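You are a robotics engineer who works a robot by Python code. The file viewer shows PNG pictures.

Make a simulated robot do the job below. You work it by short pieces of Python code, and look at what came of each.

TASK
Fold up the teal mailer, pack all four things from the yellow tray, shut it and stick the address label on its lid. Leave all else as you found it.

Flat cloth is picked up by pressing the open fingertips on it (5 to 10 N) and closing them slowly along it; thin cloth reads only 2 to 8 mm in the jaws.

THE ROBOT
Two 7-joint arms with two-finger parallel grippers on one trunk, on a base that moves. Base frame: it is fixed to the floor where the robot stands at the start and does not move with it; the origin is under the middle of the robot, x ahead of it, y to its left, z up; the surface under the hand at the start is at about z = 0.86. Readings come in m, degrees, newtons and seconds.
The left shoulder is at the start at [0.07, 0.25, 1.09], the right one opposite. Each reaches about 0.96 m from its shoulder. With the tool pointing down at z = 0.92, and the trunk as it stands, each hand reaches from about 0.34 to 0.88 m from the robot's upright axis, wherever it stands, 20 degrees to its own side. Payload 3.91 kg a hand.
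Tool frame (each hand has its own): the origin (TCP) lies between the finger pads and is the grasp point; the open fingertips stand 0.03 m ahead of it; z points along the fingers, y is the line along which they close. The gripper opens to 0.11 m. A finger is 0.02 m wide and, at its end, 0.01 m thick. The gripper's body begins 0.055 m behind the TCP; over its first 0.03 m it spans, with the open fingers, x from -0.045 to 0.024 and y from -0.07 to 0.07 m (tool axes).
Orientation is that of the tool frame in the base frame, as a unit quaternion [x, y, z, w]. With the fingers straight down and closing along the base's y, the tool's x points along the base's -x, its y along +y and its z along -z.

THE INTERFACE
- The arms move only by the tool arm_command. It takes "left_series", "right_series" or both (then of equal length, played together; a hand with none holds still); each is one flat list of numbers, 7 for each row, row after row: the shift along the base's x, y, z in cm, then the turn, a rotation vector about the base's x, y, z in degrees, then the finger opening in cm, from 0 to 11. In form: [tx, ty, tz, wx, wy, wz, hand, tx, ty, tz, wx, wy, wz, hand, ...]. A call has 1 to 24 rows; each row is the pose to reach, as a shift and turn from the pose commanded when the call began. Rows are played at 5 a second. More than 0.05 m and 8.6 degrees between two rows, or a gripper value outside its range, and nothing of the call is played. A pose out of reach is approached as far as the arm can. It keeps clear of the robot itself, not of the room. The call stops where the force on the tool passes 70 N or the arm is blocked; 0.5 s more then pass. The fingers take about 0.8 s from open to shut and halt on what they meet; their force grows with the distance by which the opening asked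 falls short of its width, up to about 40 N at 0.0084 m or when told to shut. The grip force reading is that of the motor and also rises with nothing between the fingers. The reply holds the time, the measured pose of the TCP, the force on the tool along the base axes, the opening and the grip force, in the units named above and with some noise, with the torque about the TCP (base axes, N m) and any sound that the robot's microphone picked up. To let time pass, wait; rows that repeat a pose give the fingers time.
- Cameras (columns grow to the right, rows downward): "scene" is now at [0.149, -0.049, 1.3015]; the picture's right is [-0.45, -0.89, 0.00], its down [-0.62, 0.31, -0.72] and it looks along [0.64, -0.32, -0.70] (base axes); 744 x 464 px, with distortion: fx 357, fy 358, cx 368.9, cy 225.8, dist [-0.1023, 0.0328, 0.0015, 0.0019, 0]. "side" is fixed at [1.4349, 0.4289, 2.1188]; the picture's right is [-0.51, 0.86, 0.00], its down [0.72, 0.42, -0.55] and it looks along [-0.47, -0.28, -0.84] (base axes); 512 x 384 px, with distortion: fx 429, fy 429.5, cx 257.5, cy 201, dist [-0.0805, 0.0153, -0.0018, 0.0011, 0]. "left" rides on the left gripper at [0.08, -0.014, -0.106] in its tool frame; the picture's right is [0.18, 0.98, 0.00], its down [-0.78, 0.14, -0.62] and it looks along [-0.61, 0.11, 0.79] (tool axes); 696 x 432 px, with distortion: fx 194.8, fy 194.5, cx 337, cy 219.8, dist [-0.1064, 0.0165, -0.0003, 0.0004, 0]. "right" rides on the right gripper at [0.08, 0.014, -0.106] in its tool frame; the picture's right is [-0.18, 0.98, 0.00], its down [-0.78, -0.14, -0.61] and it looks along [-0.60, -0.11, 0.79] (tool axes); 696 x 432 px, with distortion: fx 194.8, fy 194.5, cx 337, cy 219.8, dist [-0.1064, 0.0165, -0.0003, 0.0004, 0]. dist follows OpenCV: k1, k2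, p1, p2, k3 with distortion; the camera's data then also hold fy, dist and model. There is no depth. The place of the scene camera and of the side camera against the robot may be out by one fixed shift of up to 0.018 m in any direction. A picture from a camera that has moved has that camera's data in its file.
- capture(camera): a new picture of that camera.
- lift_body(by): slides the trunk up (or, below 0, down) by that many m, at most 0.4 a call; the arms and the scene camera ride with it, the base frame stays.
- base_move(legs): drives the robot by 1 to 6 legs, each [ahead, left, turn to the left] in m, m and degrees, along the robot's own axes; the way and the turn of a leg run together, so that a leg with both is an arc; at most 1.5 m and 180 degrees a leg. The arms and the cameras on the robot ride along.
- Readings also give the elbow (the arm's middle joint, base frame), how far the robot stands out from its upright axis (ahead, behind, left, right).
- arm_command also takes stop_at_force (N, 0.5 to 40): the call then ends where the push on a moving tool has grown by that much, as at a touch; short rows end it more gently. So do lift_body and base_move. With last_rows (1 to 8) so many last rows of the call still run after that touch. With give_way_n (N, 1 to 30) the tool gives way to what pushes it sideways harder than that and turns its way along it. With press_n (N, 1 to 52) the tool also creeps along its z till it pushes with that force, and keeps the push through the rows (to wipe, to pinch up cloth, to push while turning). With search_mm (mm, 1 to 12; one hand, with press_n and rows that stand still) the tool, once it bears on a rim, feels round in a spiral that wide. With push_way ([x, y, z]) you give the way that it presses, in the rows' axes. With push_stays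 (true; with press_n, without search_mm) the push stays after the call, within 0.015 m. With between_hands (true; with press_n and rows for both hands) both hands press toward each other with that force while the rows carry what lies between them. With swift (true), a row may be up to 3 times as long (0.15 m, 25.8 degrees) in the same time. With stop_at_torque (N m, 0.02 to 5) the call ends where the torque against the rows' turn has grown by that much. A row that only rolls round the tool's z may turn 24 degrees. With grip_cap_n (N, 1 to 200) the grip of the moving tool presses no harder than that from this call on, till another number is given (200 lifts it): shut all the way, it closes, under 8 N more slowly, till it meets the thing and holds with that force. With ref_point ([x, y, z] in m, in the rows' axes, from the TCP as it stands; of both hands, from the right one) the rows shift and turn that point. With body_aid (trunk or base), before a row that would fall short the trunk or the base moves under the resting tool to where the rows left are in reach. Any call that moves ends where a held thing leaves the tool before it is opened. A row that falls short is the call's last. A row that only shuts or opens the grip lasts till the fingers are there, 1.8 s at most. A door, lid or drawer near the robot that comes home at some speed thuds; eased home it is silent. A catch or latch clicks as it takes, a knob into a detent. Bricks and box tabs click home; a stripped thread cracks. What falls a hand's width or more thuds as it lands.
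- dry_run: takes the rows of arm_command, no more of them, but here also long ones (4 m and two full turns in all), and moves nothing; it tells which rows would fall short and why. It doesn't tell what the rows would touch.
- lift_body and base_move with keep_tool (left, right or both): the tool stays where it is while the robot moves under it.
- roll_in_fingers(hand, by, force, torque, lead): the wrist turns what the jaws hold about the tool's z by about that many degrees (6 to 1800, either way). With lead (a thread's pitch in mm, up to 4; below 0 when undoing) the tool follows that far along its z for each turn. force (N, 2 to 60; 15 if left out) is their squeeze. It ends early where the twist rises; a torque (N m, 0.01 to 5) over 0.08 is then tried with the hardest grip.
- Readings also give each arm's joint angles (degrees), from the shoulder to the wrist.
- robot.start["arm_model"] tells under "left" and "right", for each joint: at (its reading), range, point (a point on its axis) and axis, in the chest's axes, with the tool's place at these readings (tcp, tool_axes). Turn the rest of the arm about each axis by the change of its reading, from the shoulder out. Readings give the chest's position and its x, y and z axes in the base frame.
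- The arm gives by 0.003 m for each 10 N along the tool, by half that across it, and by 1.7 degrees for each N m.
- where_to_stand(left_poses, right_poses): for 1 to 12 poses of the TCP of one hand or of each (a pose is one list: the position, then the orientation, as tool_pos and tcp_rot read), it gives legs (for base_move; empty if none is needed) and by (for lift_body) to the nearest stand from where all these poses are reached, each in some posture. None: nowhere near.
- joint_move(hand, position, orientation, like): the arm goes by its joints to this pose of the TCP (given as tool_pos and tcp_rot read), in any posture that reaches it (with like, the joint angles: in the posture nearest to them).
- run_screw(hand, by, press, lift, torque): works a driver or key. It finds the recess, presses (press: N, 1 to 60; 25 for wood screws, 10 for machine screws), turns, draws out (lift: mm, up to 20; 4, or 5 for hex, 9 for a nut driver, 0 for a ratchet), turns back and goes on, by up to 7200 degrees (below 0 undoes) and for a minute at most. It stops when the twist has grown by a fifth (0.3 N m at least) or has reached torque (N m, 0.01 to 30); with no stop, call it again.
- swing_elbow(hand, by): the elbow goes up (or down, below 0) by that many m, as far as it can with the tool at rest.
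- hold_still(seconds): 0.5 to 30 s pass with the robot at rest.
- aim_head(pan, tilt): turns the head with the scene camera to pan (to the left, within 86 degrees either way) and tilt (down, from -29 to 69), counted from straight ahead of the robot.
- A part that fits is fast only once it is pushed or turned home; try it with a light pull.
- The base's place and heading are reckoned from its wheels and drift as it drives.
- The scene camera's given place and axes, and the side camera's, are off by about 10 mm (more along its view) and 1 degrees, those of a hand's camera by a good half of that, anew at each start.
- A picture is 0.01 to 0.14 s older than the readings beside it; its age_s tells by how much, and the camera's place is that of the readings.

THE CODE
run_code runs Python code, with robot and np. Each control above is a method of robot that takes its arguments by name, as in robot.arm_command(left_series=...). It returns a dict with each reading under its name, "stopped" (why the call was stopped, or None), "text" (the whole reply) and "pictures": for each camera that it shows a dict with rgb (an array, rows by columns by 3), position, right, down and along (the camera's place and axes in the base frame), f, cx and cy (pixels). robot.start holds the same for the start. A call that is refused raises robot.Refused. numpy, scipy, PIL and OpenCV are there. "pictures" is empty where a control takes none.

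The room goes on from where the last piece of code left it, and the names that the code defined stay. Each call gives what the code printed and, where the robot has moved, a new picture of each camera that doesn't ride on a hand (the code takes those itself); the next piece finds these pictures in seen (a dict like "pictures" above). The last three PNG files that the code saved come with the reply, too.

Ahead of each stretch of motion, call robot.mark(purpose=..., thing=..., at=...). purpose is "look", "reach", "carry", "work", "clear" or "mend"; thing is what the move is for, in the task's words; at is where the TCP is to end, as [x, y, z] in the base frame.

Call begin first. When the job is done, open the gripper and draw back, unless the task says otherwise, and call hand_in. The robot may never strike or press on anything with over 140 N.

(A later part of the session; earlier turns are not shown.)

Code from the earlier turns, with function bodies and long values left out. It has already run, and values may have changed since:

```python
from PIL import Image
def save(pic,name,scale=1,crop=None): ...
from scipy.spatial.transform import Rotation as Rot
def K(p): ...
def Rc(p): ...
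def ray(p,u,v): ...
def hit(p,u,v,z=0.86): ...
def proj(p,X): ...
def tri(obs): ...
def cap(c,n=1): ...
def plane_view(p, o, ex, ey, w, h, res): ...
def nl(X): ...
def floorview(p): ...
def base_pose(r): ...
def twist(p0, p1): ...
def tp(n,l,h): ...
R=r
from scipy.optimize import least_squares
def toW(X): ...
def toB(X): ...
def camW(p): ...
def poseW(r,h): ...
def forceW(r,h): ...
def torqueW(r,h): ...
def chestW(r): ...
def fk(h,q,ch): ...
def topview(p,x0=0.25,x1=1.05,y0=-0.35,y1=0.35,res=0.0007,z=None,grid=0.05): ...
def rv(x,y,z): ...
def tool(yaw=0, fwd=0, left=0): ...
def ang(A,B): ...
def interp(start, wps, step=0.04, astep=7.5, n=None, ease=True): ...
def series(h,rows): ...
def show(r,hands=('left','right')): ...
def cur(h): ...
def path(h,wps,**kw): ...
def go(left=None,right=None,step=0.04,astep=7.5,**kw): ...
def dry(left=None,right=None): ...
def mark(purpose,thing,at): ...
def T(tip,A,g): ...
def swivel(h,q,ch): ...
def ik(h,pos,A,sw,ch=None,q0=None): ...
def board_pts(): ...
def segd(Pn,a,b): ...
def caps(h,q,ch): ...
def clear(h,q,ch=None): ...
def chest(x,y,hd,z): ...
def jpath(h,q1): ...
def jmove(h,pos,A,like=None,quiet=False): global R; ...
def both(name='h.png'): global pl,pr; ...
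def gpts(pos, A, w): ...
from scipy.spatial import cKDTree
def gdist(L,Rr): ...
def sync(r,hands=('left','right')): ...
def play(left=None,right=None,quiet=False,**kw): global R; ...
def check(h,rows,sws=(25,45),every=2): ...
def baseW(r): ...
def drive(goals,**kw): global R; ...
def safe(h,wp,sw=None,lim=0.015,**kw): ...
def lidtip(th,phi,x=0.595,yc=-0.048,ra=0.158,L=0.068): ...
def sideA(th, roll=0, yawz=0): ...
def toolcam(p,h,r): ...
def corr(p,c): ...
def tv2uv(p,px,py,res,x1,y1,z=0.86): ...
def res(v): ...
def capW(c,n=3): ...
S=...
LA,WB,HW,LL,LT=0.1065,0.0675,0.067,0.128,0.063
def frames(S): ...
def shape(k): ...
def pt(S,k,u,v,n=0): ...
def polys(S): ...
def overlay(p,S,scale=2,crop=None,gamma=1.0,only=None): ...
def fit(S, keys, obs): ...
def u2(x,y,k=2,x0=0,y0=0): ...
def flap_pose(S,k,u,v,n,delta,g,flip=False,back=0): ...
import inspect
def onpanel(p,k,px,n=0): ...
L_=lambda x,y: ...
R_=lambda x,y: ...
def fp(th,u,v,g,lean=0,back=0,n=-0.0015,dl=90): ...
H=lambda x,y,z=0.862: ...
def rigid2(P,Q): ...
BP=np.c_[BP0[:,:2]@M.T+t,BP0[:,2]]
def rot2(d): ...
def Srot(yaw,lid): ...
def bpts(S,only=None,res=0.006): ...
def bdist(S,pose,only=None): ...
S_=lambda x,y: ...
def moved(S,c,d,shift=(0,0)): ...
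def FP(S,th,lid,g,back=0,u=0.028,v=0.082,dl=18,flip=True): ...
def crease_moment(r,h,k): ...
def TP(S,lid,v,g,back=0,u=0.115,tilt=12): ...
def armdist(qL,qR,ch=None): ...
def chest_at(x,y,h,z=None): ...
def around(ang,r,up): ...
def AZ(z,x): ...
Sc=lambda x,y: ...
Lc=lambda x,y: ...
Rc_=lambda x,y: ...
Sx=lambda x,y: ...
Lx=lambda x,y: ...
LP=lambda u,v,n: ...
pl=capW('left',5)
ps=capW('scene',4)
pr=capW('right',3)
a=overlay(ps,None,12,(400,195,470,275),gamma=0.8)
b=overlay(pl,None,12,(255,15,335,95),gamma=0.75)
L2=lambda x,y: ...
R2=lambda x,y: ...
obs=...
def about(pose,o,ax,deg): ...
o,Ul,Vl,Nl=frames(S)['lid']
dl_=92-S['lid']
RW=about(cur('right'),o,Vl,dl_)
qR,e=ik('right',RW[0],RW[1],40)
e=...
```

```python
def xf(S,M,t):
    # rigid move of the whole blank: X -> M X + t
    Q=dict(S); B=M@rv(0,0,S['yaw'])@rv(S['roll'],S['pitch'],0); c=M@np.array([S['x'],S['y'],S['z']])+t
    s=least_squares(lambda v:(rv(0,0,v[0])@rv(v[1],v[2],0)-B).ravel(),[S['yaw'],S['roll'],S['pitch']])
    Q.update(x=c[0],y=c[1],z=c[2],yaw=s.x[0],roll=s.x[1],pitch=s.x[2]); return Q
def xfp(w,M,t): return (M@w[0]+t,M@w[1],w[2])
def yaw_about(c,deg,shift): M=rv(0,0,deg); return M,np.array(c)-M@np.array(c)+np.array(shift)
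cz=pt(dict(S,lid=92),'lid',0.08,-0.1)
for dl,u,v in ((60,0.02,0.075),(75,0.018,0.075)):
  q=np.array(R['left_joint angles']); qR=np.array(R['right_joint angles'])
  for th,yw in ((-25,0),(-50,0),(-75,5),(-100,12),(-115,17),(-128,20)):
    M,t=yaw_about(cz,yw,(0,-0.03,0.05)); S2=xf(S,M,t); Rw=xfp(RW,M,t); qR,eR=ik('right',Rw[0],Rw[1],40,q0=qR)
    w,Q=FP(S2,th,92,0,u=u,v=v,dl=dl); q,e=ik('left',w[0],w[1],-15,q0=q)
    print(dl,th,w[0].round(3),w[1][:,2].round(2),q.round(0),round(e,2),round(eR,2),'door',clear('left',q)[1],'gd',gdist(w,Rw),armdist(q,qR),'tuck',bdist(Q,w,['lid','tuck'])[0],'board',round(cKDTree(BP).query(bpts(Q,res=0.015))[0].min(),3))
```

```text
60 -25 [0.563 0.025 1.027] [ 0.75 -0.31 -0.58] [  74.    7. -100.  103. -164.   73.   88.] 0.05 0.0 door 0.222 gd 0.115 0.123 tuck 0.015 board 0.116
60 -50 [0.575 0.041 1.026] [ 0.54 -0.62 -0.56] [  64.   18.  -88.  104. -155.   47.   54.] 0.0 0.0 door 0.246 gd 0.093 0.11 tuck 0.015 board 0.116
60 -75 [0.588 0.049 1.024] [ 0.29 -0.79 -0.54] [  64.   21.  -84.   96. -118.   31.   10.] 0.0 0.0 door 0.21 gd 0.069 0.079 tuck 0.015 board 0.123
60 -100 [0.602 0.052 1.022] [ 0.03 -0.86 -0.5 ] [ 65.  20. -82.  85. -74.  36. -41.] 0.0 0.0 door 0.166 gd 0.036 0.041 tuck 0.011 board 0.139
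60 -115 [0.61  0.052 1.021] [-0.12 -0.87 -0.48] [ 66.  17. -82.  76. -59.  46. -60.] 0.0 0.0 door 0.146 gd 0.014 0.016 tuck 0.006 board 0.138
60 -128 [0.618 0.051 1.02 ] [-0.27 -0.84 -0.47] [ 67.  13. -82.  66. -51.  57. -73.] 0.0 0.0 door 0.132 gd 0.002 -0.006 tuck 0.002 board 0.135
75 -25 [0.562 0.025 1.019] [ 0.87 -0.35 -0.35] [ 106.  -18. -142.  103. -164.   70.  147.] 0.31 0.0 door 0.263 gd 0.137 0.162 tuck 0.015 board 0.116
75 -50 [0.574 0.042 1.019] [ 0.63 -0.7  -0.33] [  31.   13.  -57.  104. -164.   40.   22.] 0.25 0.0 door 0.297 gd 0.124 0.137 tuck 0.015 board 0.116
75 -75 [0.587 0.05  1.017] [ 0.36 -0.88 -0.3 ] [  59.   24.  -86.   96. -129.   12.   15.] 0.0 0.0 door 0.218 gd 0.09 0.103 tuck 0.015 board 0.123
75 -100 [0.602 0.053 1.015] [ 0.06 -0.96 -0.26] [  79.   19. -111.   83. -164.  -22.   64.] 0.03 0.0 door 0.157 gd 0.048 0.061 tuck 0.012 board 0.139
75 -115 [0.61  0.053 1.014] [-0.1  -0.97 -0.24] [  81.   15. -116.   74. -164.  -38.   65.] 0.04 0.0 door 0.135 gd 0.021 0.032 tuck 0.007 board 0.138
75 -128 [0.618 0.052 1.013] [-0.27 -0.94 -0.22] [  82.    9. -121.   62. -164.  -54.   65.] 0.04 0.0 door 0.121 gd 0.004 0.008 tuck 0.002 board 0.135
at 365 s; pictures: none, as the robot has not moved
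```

```python
for flip in (True,False):
 for dl,u,v in ((62,0.028,0.074),(66,0.03,0.068)):
  q=np.array(R['left_joint angles']); qR=np.array(R['right_joint angles'])
  for th,yw in ((-25,-4),(-75,5),(-110,15),(-122,18)):
    M,t=yaw_about(cz,yw,(0,-0.03,0.05)); S2=xf(S,M,t); Rw=xfp(RW,M,t); qR,eR=ik('right',Rw[0],Rw[1],40,q0=qR)
    w,Q=FP(S2,th,92,0,u=u,v=v,dl=dl,flip=flip); q,e=ik('left',w[0],w[1],-15,q0=q)
    G=gpts(*w); d,i=cKDTree(gpts(*Rw)).query(G); j=d.argmin()
    print(flip,dl,th,q.round(0),round(e,2),'gd',d[j].round(3),((G[j]-w[0])@w[1]).round(2),armdist(q,qR),'tuck',bdist(Q,w,['lid','tuck'])[0],'minz',G[:,2].min().round(3))
```

```text
True 62 -25 [  82.    7. -109.  106. -164.   67.   97.] 0.14 gd 0.128 [ 0.1  -0.03 -0.09] 0.138 tuck 0.023 minz 0.999
True 62 -75 [  63.   23.  -84.   98. -119.   29.   10.] 0.0 gd 0.077 [ 0.1  -0.03 -0.09] 0.087 tuck 0.023 minz 0.997
True 62 -110 [ 65.  19. -82.  79. -60.  42. -58.] 0.0 gd 0.021 [ 0.1  -0.03 -0.09] 0.029 tuck 0.016 minz 0.995
True 62 -122 [ 66.  15. -81.  70. -51.  53. -71.] 0.0 gd 0.005 [ 0.09 -0.03 -0.1 ] 0.006 tuck 0.011 minz 0.994
True 66 -25 [  97.   -3. -128.  106. -164.   64.  122.] 0.31 gd 0.142 [ 0.1  -0.03 -0.09] 0.152 tuck 0.026 minz 0.993
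True 66 -75 [  61.   24.  -85.   98. -121.   23.   10.] 0.0 gd 0.085 [ 0.1  -0.03 -0.09] 0.096 tuck 0.026 minz 0.991
True 66 -110 [ 63.  20. -82.  78. -54.  40. -65.] 0.0 gd 0.025 [ 0.1  -0.03 -0.09] 0.035 tuck 0.018 minz 0.986
True 66 -122 [ 64.  16. -82.  69. -46.  52. -77.] 0.0 gd 0.003 [ 0.1  -0.03 -0.09] 0.013 tuck 0.013 minz 0.984
False 62 -25 [  82.    7. -109.  106. -164.   67.  -83.] 0.14 gd 0.137 [-0.05  0.07 -0.06] 0.145 tuck 0.023 minz 0.991
False 62 -75 [  63.   23.  -84.   98. -119.   29. -170.] 0.0 gd 0.059 [-0.05  0.07 -0.06] 0.076 tuck 0.023 minz 0.98
False 62 -110 [  93.   12. -127.   79. -164.  -30. -107.] 0.06 gd 0.026 [-0.04  0.07 -0.08] 0.023 tuck 0.016 minz 0.97
False 62 -122 [  92.    8. -129.   70. -164.  -43. -109.] 0.05 gd 0.022 [-0.05  0.04 -0.08] 0.009 tuck 0.011 minz 0.967
False 66 -25 [  97.   -3. -128.  106. -164.   64.  -58.] 0.31 gd 0.147 [-0.04  0.07 -0.05] 0.156 tuck 0.026 minz 0.974
False 66 -75 [  61.   24.  -85.   98. -121.   23. -170.] 0.0 gd 0.07 [-0.05  0.07 -0.06] 0.088 tuck 0.026 minz 0.964
False 66 -110 [  88.   14. -123.   78. -164.  -31. -110.] 0.05 gd 0.04 [-0.05  0.06 -0.08] 0.036 tuck 0.018 minz 0.953
False 66 -122 [  89.   10. -127.   69. -164.  -45. -112.] 0.05 gd 0.031 [-0.05  0.07 -0.06] 0.023 tuck 0.013 minz 0.95
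at 365 s; pictures: none, as the robot has not moved
```

```python
CL={'purple':(0.30,0.51,-0.41,-0.09,0.895),'yellow':(0.33,0.52,-0.02,0.22,0.905),'pink':(0.87,1.03,-0.01,0.22,0.895),'shirt':(0.975,1.35,-0.40,-0.06,0.895)}
def cloth_gap(P):
    out={}
    for k,(x0,x1,y0,y1,z) in CL.items():
        d=np.maximum(np.maximum(np.array([x0,y0,0])-P,P-np.array([x1,y1,z])),0); out[k]=round(float(np.linalg.norm(d,axis=1).min()),3)
    return out
o,Ul,Vl,Nl=frames(S)['lid']; Sbase=dict(S); R0w=cur('right')
def hold(yw,tilt=10,shift=(0,-0.02,0.085)):
    c=pt(Sbase,'lid',0.08,-0.1); M=rv(0,0,yw)@Rot.from_rotvec(Vl*np.radians(tilt)).as_matrix()@rv(0,-5,0); t=c-M@c+np.array(shift)
    return xf(Sbase,M,t),xfp(R0w,M,t)
fk2=dict(u=0.028,v=0.074,dl=58)
q=np.array(R['left_joint angles']); qR=np.array(R['right_joint angles'])
for th,yw in ((-23,-4),(-50,0),(-75,6),(-100,14),(-118,19)):
    S2,Rw=hold(yw); qR,eR=ik('right',Rw[0],Rw[1],40,q0=qR); w,Q=FP(S2,th,S2['lid'],0,**fk2); q,e=ik('left',w[0],w[1],-15,q0=q)
    B=bpts(Q,res=0.012)
    print(th,q.round(0),round(e,2),qR.round(0),round(eR,2),'door',clear('left',q)[1],'gd',gdist(w,Rw),armdist(q,qR),'minz',B[:,2].min().round(3),cloth_gap(B),round(cKDTree(BP).query(B)[0].min(),3))
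```

```text
-23 [  99.    7. -124.  112. -164.   60.  126.] 1.35 [ 109.   11. -130.   69.  -72.   68.   51.] 0.0 door 0.209 gd 0.119 0.119 minz 0.92 {'purple': 0.043, 'yellow': 0.054, 'pink': 0.061, 'shirt': 0.049} 0.129
-50 [  56.   28.  -81.  110. -164.   35.   56.] 0.02 [ 109.   10. -130.   69.  -73.   67.   48.] 0.0 door 0.26 gd 0.095 0.112 minz 0.92 {'purple': 0.046, 'yellow': 0.057, 'pink': 0.058, 'shirt': 0.042} 0.13
-75 [  59.   30.  -82.  102. -118.   18.    4.] 0.0 [ 109.   10. -129.   70.  -73.   66.   44.] 0.0 door 0.206 gd 0.071 0.081 minz 0.92 {'purple': 0.047, 'yellow': 0.062, 'pink': 0.051, 'shirt': 0.038} 0.138
-100 [ 61.  29. -80.  92. -63.  28. -59.] 0.0 [ 109.    9. -129.   71.  -73.   64.   38.] 0.0 door 0.154 gd 0.036 0.042 minz 0.92 {'purple': 0.049, 'yellow': 0.071, 'pink': 0.043, 'shirt': 0.039} 0.159
-118 [ 63.  25. -79.  82. -50.  42. -79.] 0.0 [ 109.    8. -129.   72.  -74.   63.   35.] 0.0 door 0.12 gd 0.009 0.011 minz 0.92 {'purple': 0.056, 'yellow': 0.077, 'pink': 0.038, 'shirt': 0.043} 0.156
at 365 s; pictures: none, as the robot has not moved
```

```python
print(swivel('left',R['left_joint angles'],chestW(R)))
for sw in (-15,-35):
  q=np.array(R['left_joint angles']); qR=np.array(R['right_joint angles'])
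  for th,yw,b in ((-23,-18,0.05),(-23,-18,0),(-45,-8,0),(-70,3,0),(-95,12,0),(-118,19,0)):
    S2,Rw=hold(yw); qR,eR=ik('right',Rw[0],Rw[1],40,q0=qR); w,Q=FP(S2,th,S2['lid'],0,back=b,**fk2); q,e=ik('left',w[0],w[1],sw,q0=q)
    B=bpts(Q,res=0.012)
    print(sw,th,q.round(0),round(e,2),'door',clear('left',q)[1],'gd',gdist(w,Rw),armdist(q,qR),'elbow',fk('left',q,chestW(R))[0][3].round(2),min(cloth_gap(B).values()),round(cKDTree(BP).query(B)[0].min(),3),clear('right',qR)[0].min())
```

```text
-4.734494157260788
-15 -23 [  54.   30.  -77.  121. -164.   52.   63.] 0.05 door 0.277 gd 0.155 0.17 elbow [0.35 0.6  1.1 ] 0.028 0.115 0.258
-15 -23 [  52.   24.  -76.  112. -164.   49.   60.] 0.09 door 0.277 gd 0.119 0.136 elbow [0.35 0.56 1.08] 0.028 0.115 0.258
-15 -45 [  60.   29.  -85.  109. -160.   31.   57.] 0.0 door 0.247 gd 0.1 0.118 elbow [0.37 0.59 1.13] 0.039 0.121 0.263
-15 -70 [  59.   30.  -83.  103. -125.   18.   13.] 0.0 door 0.212 gd 0.075 0.088 elbow [0.36 0.6  1.13] 0.039 0.133 0.269
-15 -95 [  84.   27. -113.   94. -164.  -13.   61.] 0.04 door 0.158 gd 0.043 0.05 elbow [0.42 0.58 1.26] 0.038 0.153 0.274
-15 -118 [  90.   20. -122.   82. -164.  -33.   57.] 0.05 door 0.117 gd 0.009 0.011 elbow [0.44 0.54 1.3 ] 0.038 0.156 0.277
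-35 -23 [  43.   27.  -66.  121. -162.   55.   51.] 0.0 door 0.278 gd 0.155 0.171 elbow [0.31 0.58 1.05] 0.028 0.115 0.258
-35 -23 [  45.   22.  -69.  112. -163.   51.   51.] 0.0 door 0.278 gd 0.119 0.137 elbow [0.33 0.55 1.05] 0.028 0.115 0.258
-35 -45 [  43.   25.  -65.  109. -149.   38.   30.] 0.0 door 0.253 gd 0.1 0.118 elbow [0.32 0.57 1.05] 0.039 0.121 0.263
-35 -70 [  43.   26.  -62.  103. -119.   32.   -7.] 0.0 door 0.218 gd 0.075 0.088 elbow [0.32 0.57 1.05] 0.039 0.133 0.269
-35 -95 [ 46.  24. -59.  94. -87.  39. -46.] 0.0 door 0.165 gd 0.043 0.05 elbow [0.33 0.56 1.06] 0.038 0.153 0.274
-35 -118 [ 50.  20. -59.  82. -71.  54. -70.] 0.0 door 0.124 gd 0.009 0.011 elbow [0.36 0.54 1.07] 0.038 0.156 0.277
at 365 s; pictures: none, as the robot has not moved
```

```python
S2,Rw=hold(-18); Lpre,Q=FP(S2,-23,S2['lid'],0.035,back=0.055,**fk2)
n=10; Lr=[];Rr=[];ds=[]
Lrows=path('left',[Lpre],n=n)
for i in range(n):
    f=(i+1)/n; f=f*f*(3-2*f); fl=min(1,f*1.5)
    c=pt(Sbase,'lid',0.08,-0.1); fy=max(0,(f-0.3)/0.7)
    M=rv(0,0,-18*fy)@Rot.from_rotvec(Vl*np.radians(10*f)).as_matrix()@rv(0,-5*f,0); t=c-M@c+np.array([0,-0.02*f,0.085*fl])
    Si=xf(Sbase,M,t); Rr.append(xfp(R0w,M,t)); B=bpts(Si,res=0.012); ds.append((bdist(Si,Lrows[i])[0],min(cloth_gap(B).values()),B[:,2].min().round(3)))
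print(ds); assert min(d[0] for d in ds)>0.01
mark('reach','teal mailer dust flap',FP(S2,-23,S2['lid'],0,**fk2)[0][0])
r=play(left=Lrows,right=Rr)
S.update(S2); both('a.png')
Image.fromarray(np.vstack([overlay(pl,S,2,(0,0,696,300)),overlay(pr,S,2,(0,0,696,300))])).save('a.png')
```

```text
[(0.029, 0.003, np.float64(0.856)), (0.025, 0.003, np.float64(0.866)), (0.023, 0.003, np.float64(0.879)), (0.023, 0.013, np.float64(0.896)), (0.023, 0.034, np.float64(0.913)), (0.025, 0.053, np.float64(0.928)), (0.024, 0.046, np.float64(0.927)), (0.023, 0.038, np.float64(0.923)), (0.022, 0.031, np.float64(0.921)), (0.023, 0.028, np.float64(0.92))]
t 366.4 stopped: None
  left tcp [0.4878 0.0885 0.9882] tip [0.5069 0.0759 0.9687] z [ 0.63 -0.42 -0.65] F [ 0.3 -0.2  0.4] T [-0.04 -0.01  0.  ] w 0.0493 gf 0.0 
     elbow [0.46 0.47 1.31] [91.6, 9.5, -124.9, 118.4, -164.4, 61.9, 112.7]
  right tcp [0.7409 0.0966 1.04  ] tip [0.7424 0.0869 1.0116] z [ 0.05 -0.32 -0.95] F [-0.3 -0.7  0.1] T [-0.07 -0.13  0.04] w 0.0025 gf 40.1 
     elbow [ 0.48 -0.1   1.32] [92.1, 5.7, -110.6, 55.6, -90.9, 87.2, 46.6]
  >> left hand out of reach, approached as far as the arm can: row 3 (row 3: joint 5 at its end (1 is at the shoulder); short by 0.007 m and 2.0 degrees)
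  >> left joints allow a turn about the tool's z of: [290.0, -80.0]
  >> right joints allow a turn about the tool's z of: [120.0, -210.0]
at 367 s; pictures: scene, side, a.png
```

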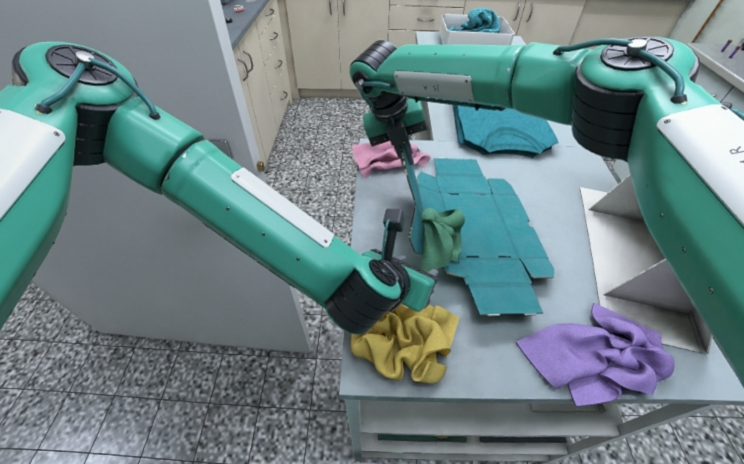

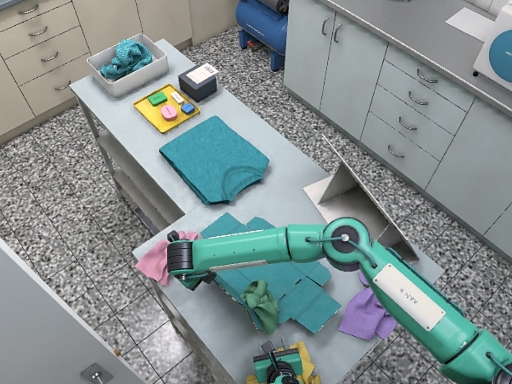

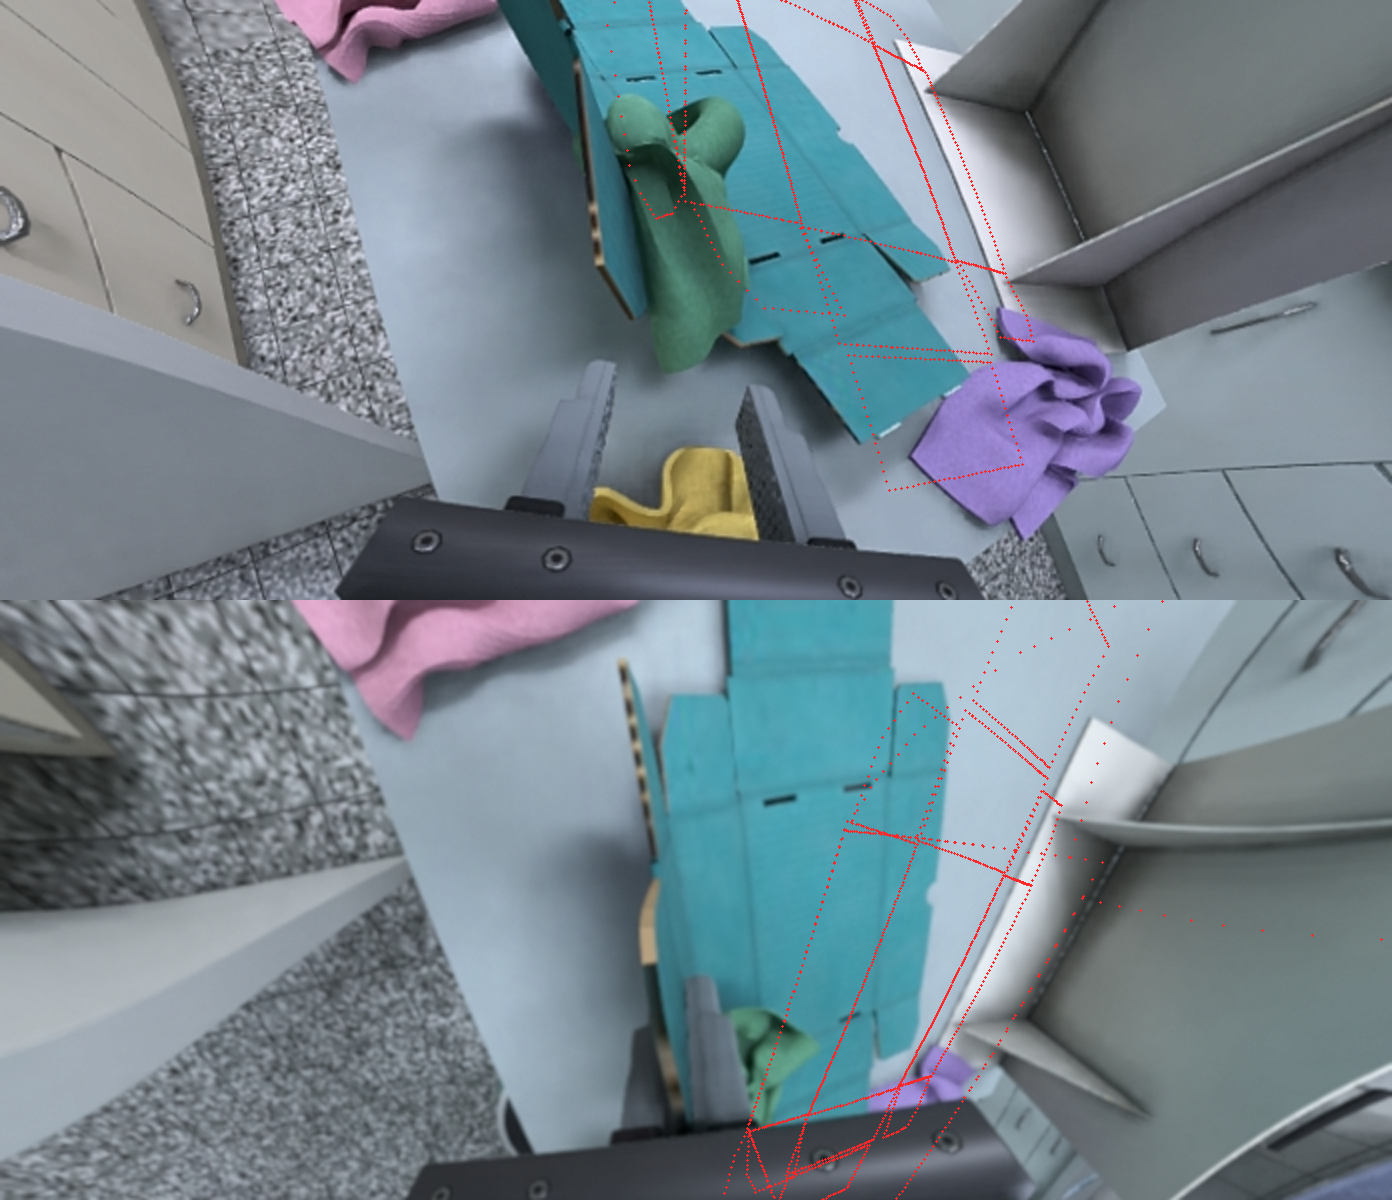

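```python
mark('reach','teal mailer dust flap',Lpre[0])
r=robot.swing_elbow(hand='left',by=-0.27); R=r; sync(r); show(r)
print(swivel('left',R['left_joint angles'],chestW(R)))
def hold(yw,tilt=4,shift=(0,-0.02,0.11)):
    c=pt(Sbase,'lid',0.08,-0.1); M=rv(0,0,yw)@Rot.from_rotvec(Vl*np.radians(tilt)).as_matrix()@rv(0,-5,0); t=c-M@c+np.array(shift)
    return xf(Sbase,M,t),xfp(R0w,M,t)
fk2=dict(u=0.028,v=0.074,dl=56)
S2,Rw=hold(-18); Lpre,Q=FP(S2,-23,S2['lid'],0.035,back=0.055,**fk2); Lin=FP(S2,-23,S2['lid'],0.035,**fk2)[0]
for w in (Lpre,Lin):
    print(ik('left',w[0],w[1],-35))
print(dry(left=path('left',[Lpre,Lin]))) if 'left' in inspect.signature(dry).parameters else None
```

```text
t 367.6 stopped: None
  left tcp [0.4876 0.0885 0.9879] tip [0.5067 0.0759 0.9684] z [ 0.63 -0.42 -0.65] F [ 0.5 -0.7  0.3] T [ 0.04 -0.03  0.02] w 0.0493 gf 0.1 
     elbow [0.45 0.48 1.29] [88.0, 11.7, -121.5, 118.3, -164.5, 63.1, 107.9]
  right tcp [0.7413 0.0963 1.0391] tip [0.7429 0.0865 1.0108] z [ 0.05 -0.32 -0.94] F [0.9 0.1 0.4] T [ 0.02 -0.11  0.06] w 0.0025 gf 40.1 
     elbow [ 0.48 -0.1   1.32] [92.1, 5.7, -110.6, 55.6, -91.0, 87.1, 46.7]
  >> left hand out of reach, approached as far as the arm can: row 1
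17.50042943130813
(array([  44.3564,   27.736 ,  -63.7204,  122.5852, -157.2996,   54.1698,
         53.3184]), np.float64(8.090750291955828e-12))
(array([  46.4247,   22.4996,  -66.871 ,  113.3472, -159.0059,   50.0778,
         53.6642]), np.float64(2.220446049250313e-14))
left hand would fall short: row 1, 2, 3, 4, 5, 6 (row 1: joint 5 at its end (1 is at the shoulder); short by 0.015 m and 3.0 degrees; another posture of the arm reaches the last pose; with body_aid the robot looks for a place from which the rows are in reach)
{'stopped': None, 'text': 'left hand would fall short: row 1, 2, 3, 4, 5, 6 (row 1: joint 5 at its end (1 is at the shoulder); short by 0.015 m and 3.0 degrees; another posture of the arm reaches the last pose; with body_aid the robot looks for a place from which the rows are in reach)', 'left hand would fall short': 'row 1, 2, 3, 4, 5, 6 (row 1: joint 5 at its end (1 is at the shoulder); short by 0.015 m and 3.0 degrees; another posture of the arm reaches the last pose; with body_aid the robot looks for a place from which the rows are in reach)', 'pictures': {}}
at 368 s; pictures: scene, side
```

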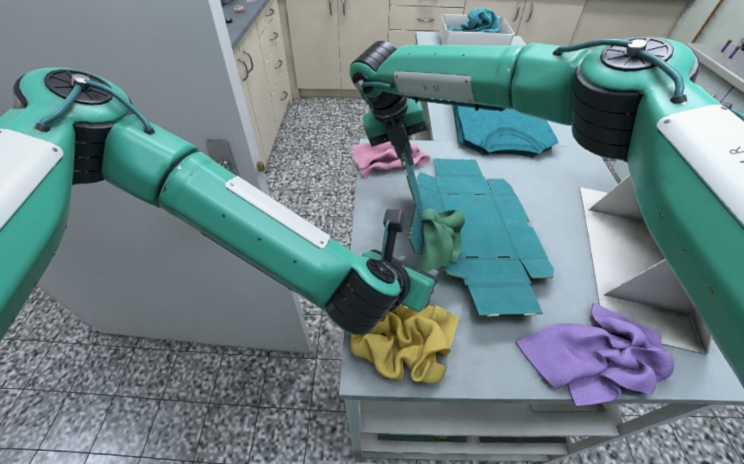

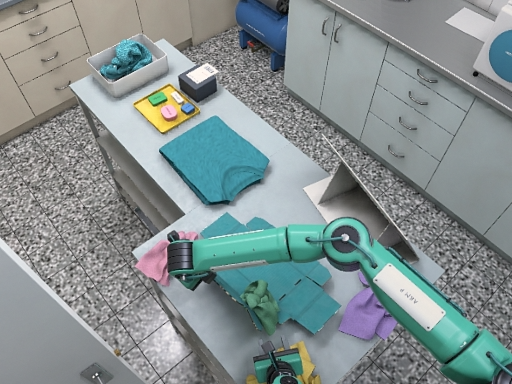

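```python
def relS(Sref,wref,w):
    M=w[1]@wref[1].T; return xf(Sref,M,w[0]-M@wref[0])
Snow=relS(Sbase,R0w,cur('right'))
q0_=np.array(R['left_joint angles']); q1,_=ik('left',Lpre[0],Lpre[1],-38,q0=[44,28,-64,122,-157,54,53]); ch=chestW(R); out=[]
for f in np.linspace(0,1,8):
    q=q0_+(q1-q0_)*f; pts,tcp,A_=fk('left',q,ch); w=(tcp,A_,0.049); out.append((bdist(Snow,w)[0],gdist(w,cur('right')),gpts(*w)[:,2].min().round(3),clear('left',q)[1]))
print(out); assert min(x[0] for x in out)>0.015
r=jmove('left',Lpre[0],Lpre[1],list(map(float,q1)))
rows=path('right',[(cur('right')[0]+[0,-0.005,0.05],cur('right')[1],0),Rw],step=0.025,astep=4)
print([bdist(relS(Sbase,R0w,w),cur('left'))[0] for w in rows]); assert min(bdist(relS(Sbase,R0w,w),cur('left'))[0] for w in rows)>0.008
r=play(right=rows); S.update(S2)
both('a.png'); ps=capW('scene',3)
Image.fromarray(np.vstack([overlay(pl,S,2,(0,0,696,300)),overlay(pr,S,2,(0,0,696,300))])).save('a.png')
```

```text
[(0.022, 0.171, np.float64(0.961), np.float64(0.21)), (0.028, 0.181, np.float64(0.972), np.float64(0.219)), (0.047, 0.182, np.float64(0.989), np.float64(0.231)), (0.058, 0.177, np.float64(1.008), np.float64(0.248)), (0.056, 0.166, np.float64(1.027), np.float64(0.27)), (0.042, 0.151, np.float64(1.042), np.float64(0.296)), (0.032, 0.135, np.float64(1.053), np.float64(0.305)), (0.045, 0.115, np.float64(1.059), np.float64(0.274))]
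t 369.9 stopped: None
  left tcp [0.5282 0.1215 1.0936] tip [0.5465 0.1015 1.0807] z [ 0.61 -0.67 -0.43] F [-0.5  0.5  0. ] T [0.01 0.01 0.01] w 0.0493 gf 0.0 
     elbow [0.37 0.62 1.16] [65.3, 32.9, -86.2, 123.2, -163.6, 47.6, 77.8]
swivel -12.87573124211515 (array([0.769, 0.524, 0.487, 0.439, 0.508]), np.float64(0.275))
[0.036, 0.022, 0.017, 0.017, 0.018, 0.019, 0.021, 0.023]
t 372.2 stopped: None
  right tcp [0.7424 0.028  1.1231] tip [0.7451 0.0186 1.0947] z [ 0.09 -0.31 -0.95] F [-0.1  0.4 -1.4] T [ 0.05  0.01 -0.01] w 0.0025 gf 40.2 
     elbow [ 0.47 -0.17  1.37] [99.8, 16.1, -108.9, 66.2, -90.5, 90.1, 62.6]
  >> right joints allow a turn about the tool's z of: [110.0, -230.0]
at 372 s; pictures: scene, side, a.png
```

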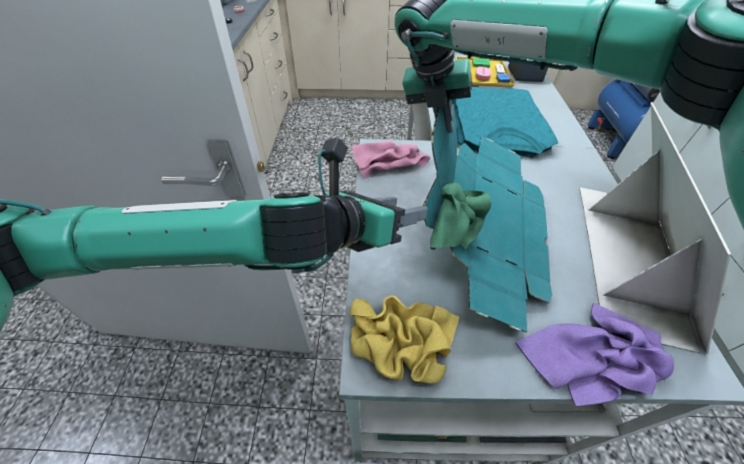

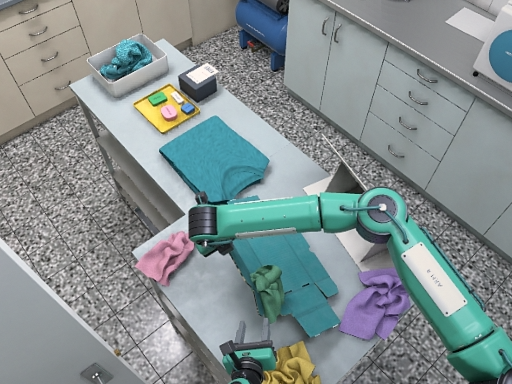

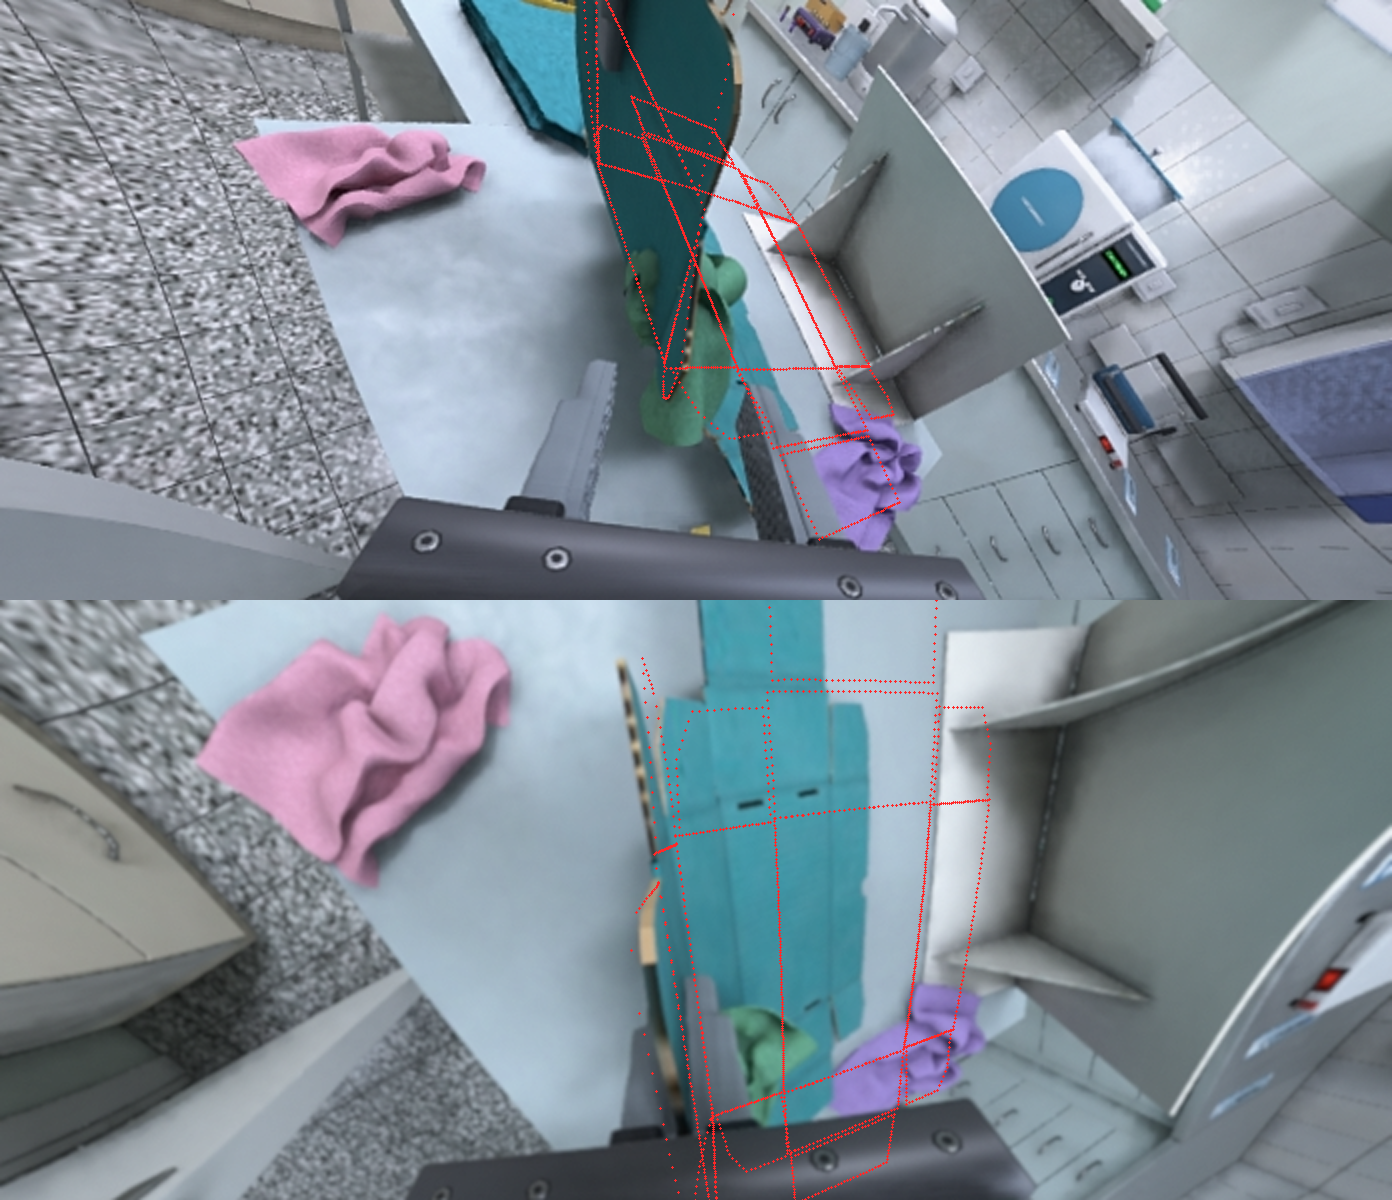

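```python
for dl in (56,52):
  fk2=dict(u=0.028,v=0.074,dl=dl); q=np.array(R['left_joint angles'])
  for th in (-30,-50,-75,-100,-118):
    w,Q=FP(S,th,S['lid'],0,**fk2); q,e=ik('left',w[0],w[1],-15,q0=q)
    print(dl,th,w[0].round(3),q.round(0),round(e,2),'door',clear('left',q)[1],'gd',gdist(w,cur('right')),armdist(q,R['right_joint angles']))
fk2=dict(u=0.028,v=0.074,dl=56)
rows=path('left',[FP(S,-29,S['lid'],0.03,**fk2)[0]],step=0.025)+[FP(S,th,S['lid'],0,**fk2)[0] for th in range(-36,-119,-7)]
_=dry(left=rows)
```

```text
56 -30 [0.566 0.089 1.068] [  63.   29.  -84.  112. -158.   36.   66.] 0.0 door 0.251 gd 0.108 0.124
56 -50 [0.581 0.098 1.064] [  61.   31.  -81.  103. -107.   19.    4.] 0.0 door 0.199 gd 0.09 0.105
56 -75 [0.604 0.102 1.06 ] [ 63.  26. -79.  85. -46.  39. -70.] 0.0 door 0.125 gd 0.066 0.075
56 -100 [0.626 0.096 1.06 ] [ 67.  15. -79.  62. -36.  69. -94.] 0.0 door 0.086 gd 0.034 0.038
56 -118 [0.639 0.087 1.062] [  71.    3.  -80.   40.  -37.   92. -108.] 0.0 door 0.099 gd 0.009 0.008
52 -30 [0.567 0.088 1.07 ] [  64.   28.  -84.  111. -150.   38.   60.] 0.0 door 0.244 gd 0.097 0.114
52 -50 [0.582 0.098 1.066] [  63.   30.  -81.  103. -106.   24.    4.] 0.0 door 0.197 gd 0.08 0.097
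52 -75 [0.604 0.101 1.062] [ 64.  26. -79.  86. -52.  40. -63.] 0.0 door 0.126 gd 0.057 0.069
52 -100 [0.625 0.096 1.062] [ 68.  16. -79.  64. -40.  68. -91.] 0.0 door 0.088 gd 0.026 0.034
52 -118 [0.639 0.087 1.064] [  72.    4.  -80.   43.  -40.   89. -106.] 0.0 door 0.099 gd 0.007 0.008
every row is in reach
at 372 s; pictures: scene, side
```

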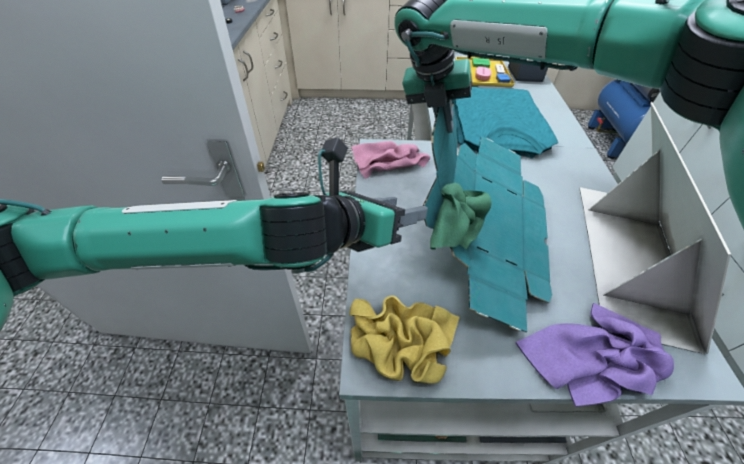

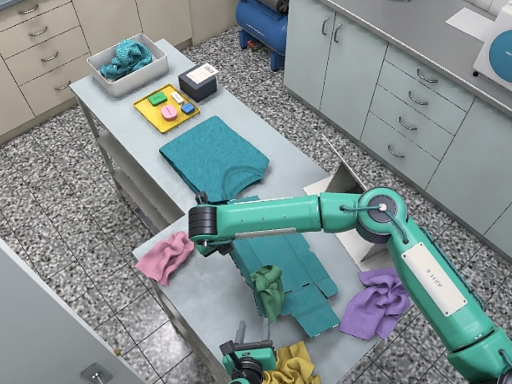

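```python
Lp=FP(S,-25,S['lid'],0.02,back=0.035,**fk2)[0]; Li=FP(S,-27,S['lid'],0.02,**fk2)[0]
mark('reach','teal mailer dust flap',Li[0])
go(left=[Lp,Li],step=0.02,quiet=True)
r=play(left=[(Li[0],Li[1],0)]*2); print('M',crease_moment(R,'left','dustN'))
mark('work','green cloth off the mailer',FP(S,-118,S['lid'],0,**fk2)[0][0])
rows=[FP(S,th,S['lid'],0,**fk2)[0] for th in np.linspace(-32,-100,11)]
r=play(left=rows,stop_at_torque=0.9); show(R,('right',)); S['dustN']=-100; print('M',crease_moment(R,'left','dustN'))
pl=capW('left',3); ps=capW('scene',3)
Image.fromarray(np.vstack([overlay(pl,S,2,(0,0,696,300),gamma=0.8,only=['lid','dustN','tuck']),np.hstack([overlay(ps,None,6,(400,150,516,265),gamma=0.8),overlay(pl,None,6,(290,90,406,205),gamma=0.8)])])).save('a.png')
```

```text
t 374.9 stopped: None
  left tcp [0.5639 0.0865 1.0684] tip [0.5813 0.0654 1.0561] z [ 0.58 -0.7  -0.41] F [-2.3 -0.6  0.7] T [ 0.15 -0.44  0.  ] w 0.0019 gf 40.3 
     elbow [0.38 0.59 1.15] [62.8, 27.7, -85.1, 113.3, -162.8, 40.3, 71.0]
  >> left joints allow a turn about the tool's z of: [250.0, -170.0]
M -0.00578729035935352
t 377.6 stopped: None
  left tcp [0.6298 0.0991 1.0627] tip [0.619  0.0725 1.054 ] z [-0.36 -0.89 -0.29] F [7.9 1.3 3.3] T [ 0.22 -0.61  0.72] w 0.002 gf 40.1 
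     elbow [0.46 0.46 1.33] [95.2, 8.4, -134.6, 64.7, -154.7, -63.4, 53.6]
  >> left joints allow a turn about the tool's z of: [230.0, -120.0]
t 377.6 stopped: None
  right tcp [0.7411 0.0286 1.1222] tip [0.743  0.0188 1.0939] z [ 0.06 -0.33 -0.94] F [-6.9 -0.5 -3.8] T [-0.32  0.67 -0.17] w 0.0025 gf 39.7 
     elbow [ 0.47 -0.17  1.37] [99.8, 15.7, -109.0, 65.5, -89.8, 91.5, 62.2]
  >> left joints allow a turn about the tool's z of: [230.0, -120.0]
M 0.14877670239816693
at 378 s; pictures: scene, side, a.png
```

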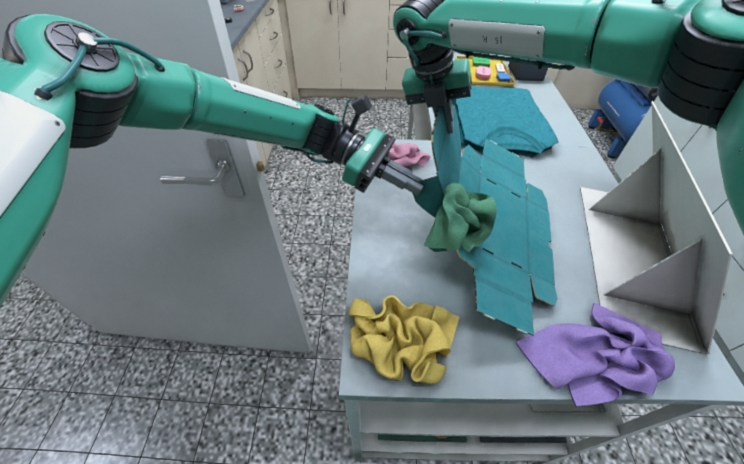

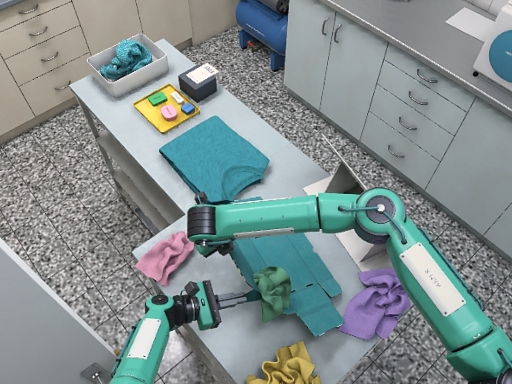

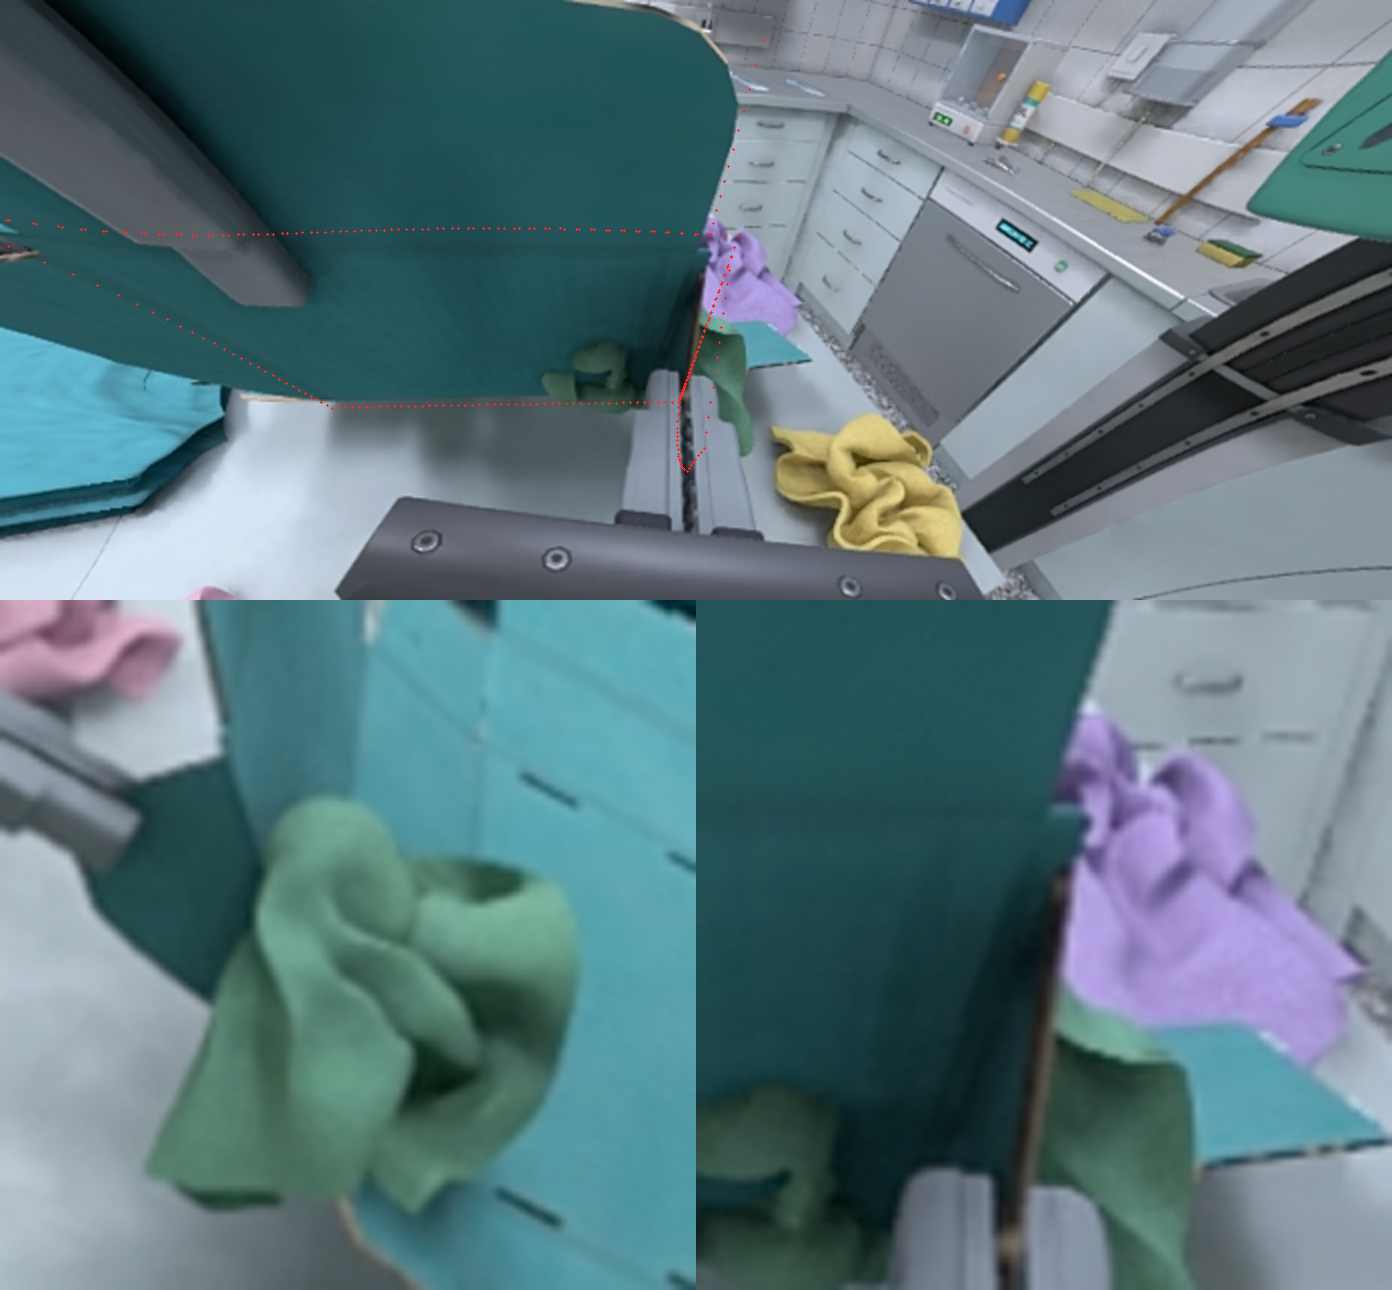

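```python
pd=capW('side',8); ps=capW('scene',6); pr=capW('right',3)
Image.fromarray(np.hstack([overlay(pd,None,12,(240,255,305,330),gamma=0.8),overlay(ps,None,12,(420,170,490,245),gamma=0.8)])).save('a.png')
print(clear('left',R['left_joint angles']))
```

```text
(array([0.734, 0.584, 0.529, 0.501, 0.522]), np.float64(0.087))
at 378 s; pictures: a.png
```

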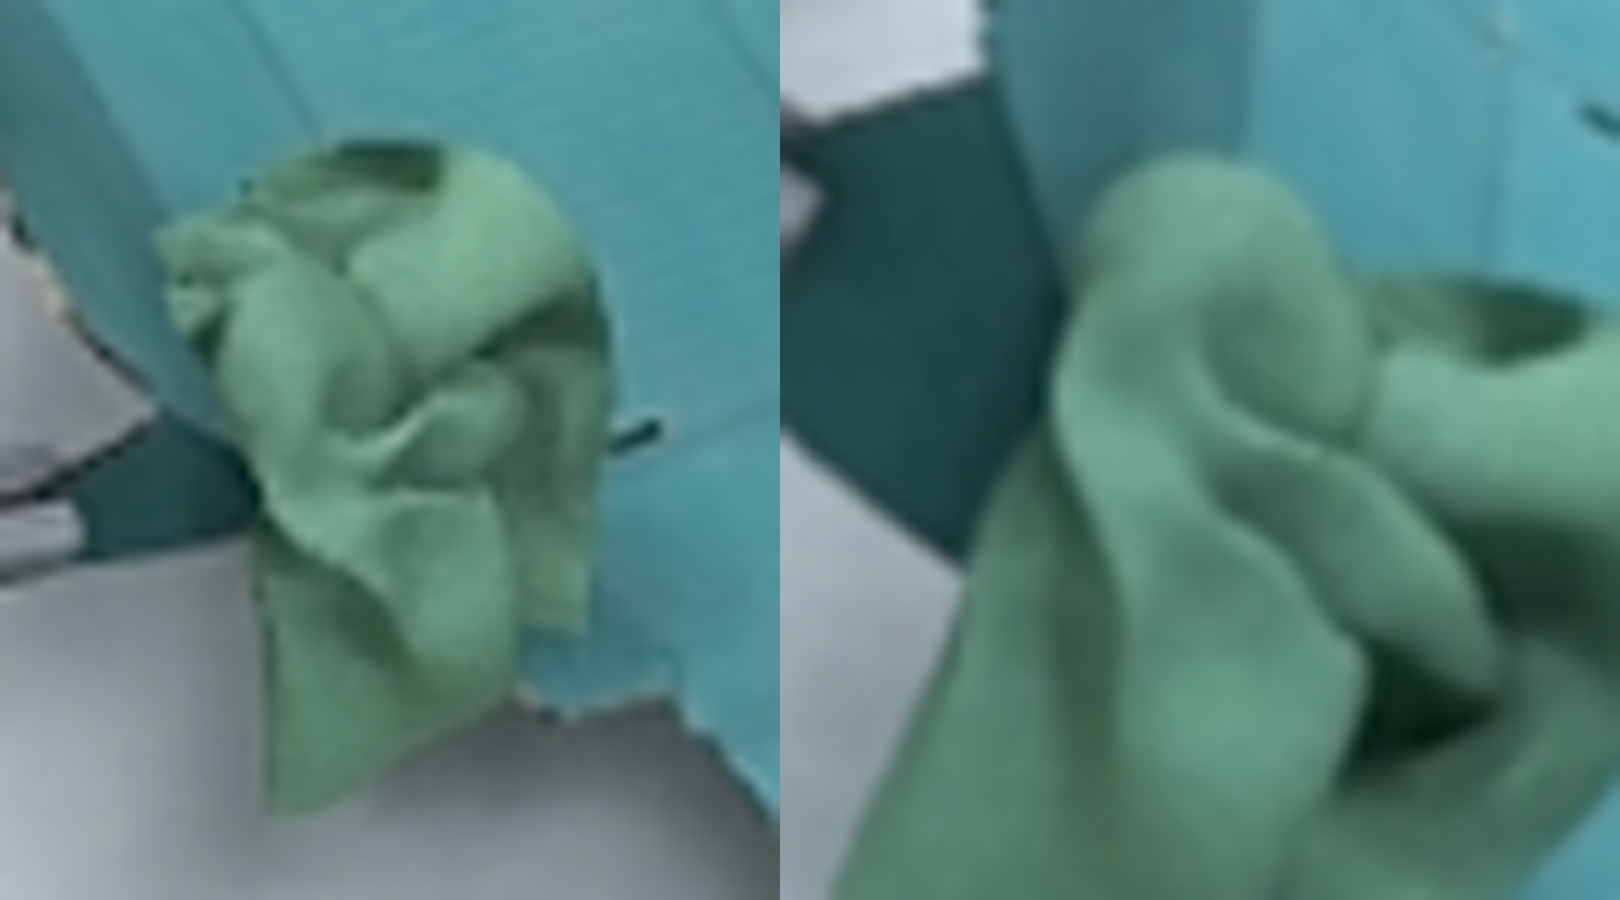

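```python
rows=[FP(S,th,S['lid'],0,**fk2)[0] for th in np.arange(-94,20,7.)]
print(np.arange(-94,20,7.)); _=dry(left=rows)
for sw in (-15,-40,-60):
    q=np.array([50,20,-70,110,-150,45,50.])
    for th in (-25,-5,15):
        w=FP(S,th,S['lid'],0,**fk2)[0]; q,e=ik('left',w[0],w[1],sw,q0=q); print(sw,th,q.round(0),round(e,2))
```

```text
[-94. -87. -80. -73. -66. -59. -52. -45. -38. -31. -24. -17. -10.  -3.
   4.  11.  18.]
left hand would fall short: row 13, 14, 15, 16, 17 (row 13: joint 5 at its end (1 is at the shoulder); short by 0.006 m and 7.0 degrees; another posture of the arm reaches the last pose; with body_aid the robot looks for a place from which the rows are in reach)
-15 -25 [  63.   27.  -85.  113. -163.   42.   73.] 0.0
-15 -5 [  79.   18. -100.  115. -164.   65.  105.] 0.24
-15 15 [  70.    8.  -89.  110. -162.   89.  105.] 0.0
-40 -25 [  42.   21.  -62.  113. -156.   50.   45.] 0.0
-40 -5 [  73.   19.  -93.  115. -164.   66.   97.] 0.4
-40 15 [  67.    8.  -86.  110. -164.   90.  102.] 0.06
-60 -25 [  29.   12.  -46.  113. -154.   57.   26.] 0.0
-60 -5 [  69.   19.  -89.  115. -164.   67.   93.] 0.52
-60 15 [  67.    8.  -86.  110. -164.   90.  102.] 0.11
at 378 s; pictures: scene, side
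```

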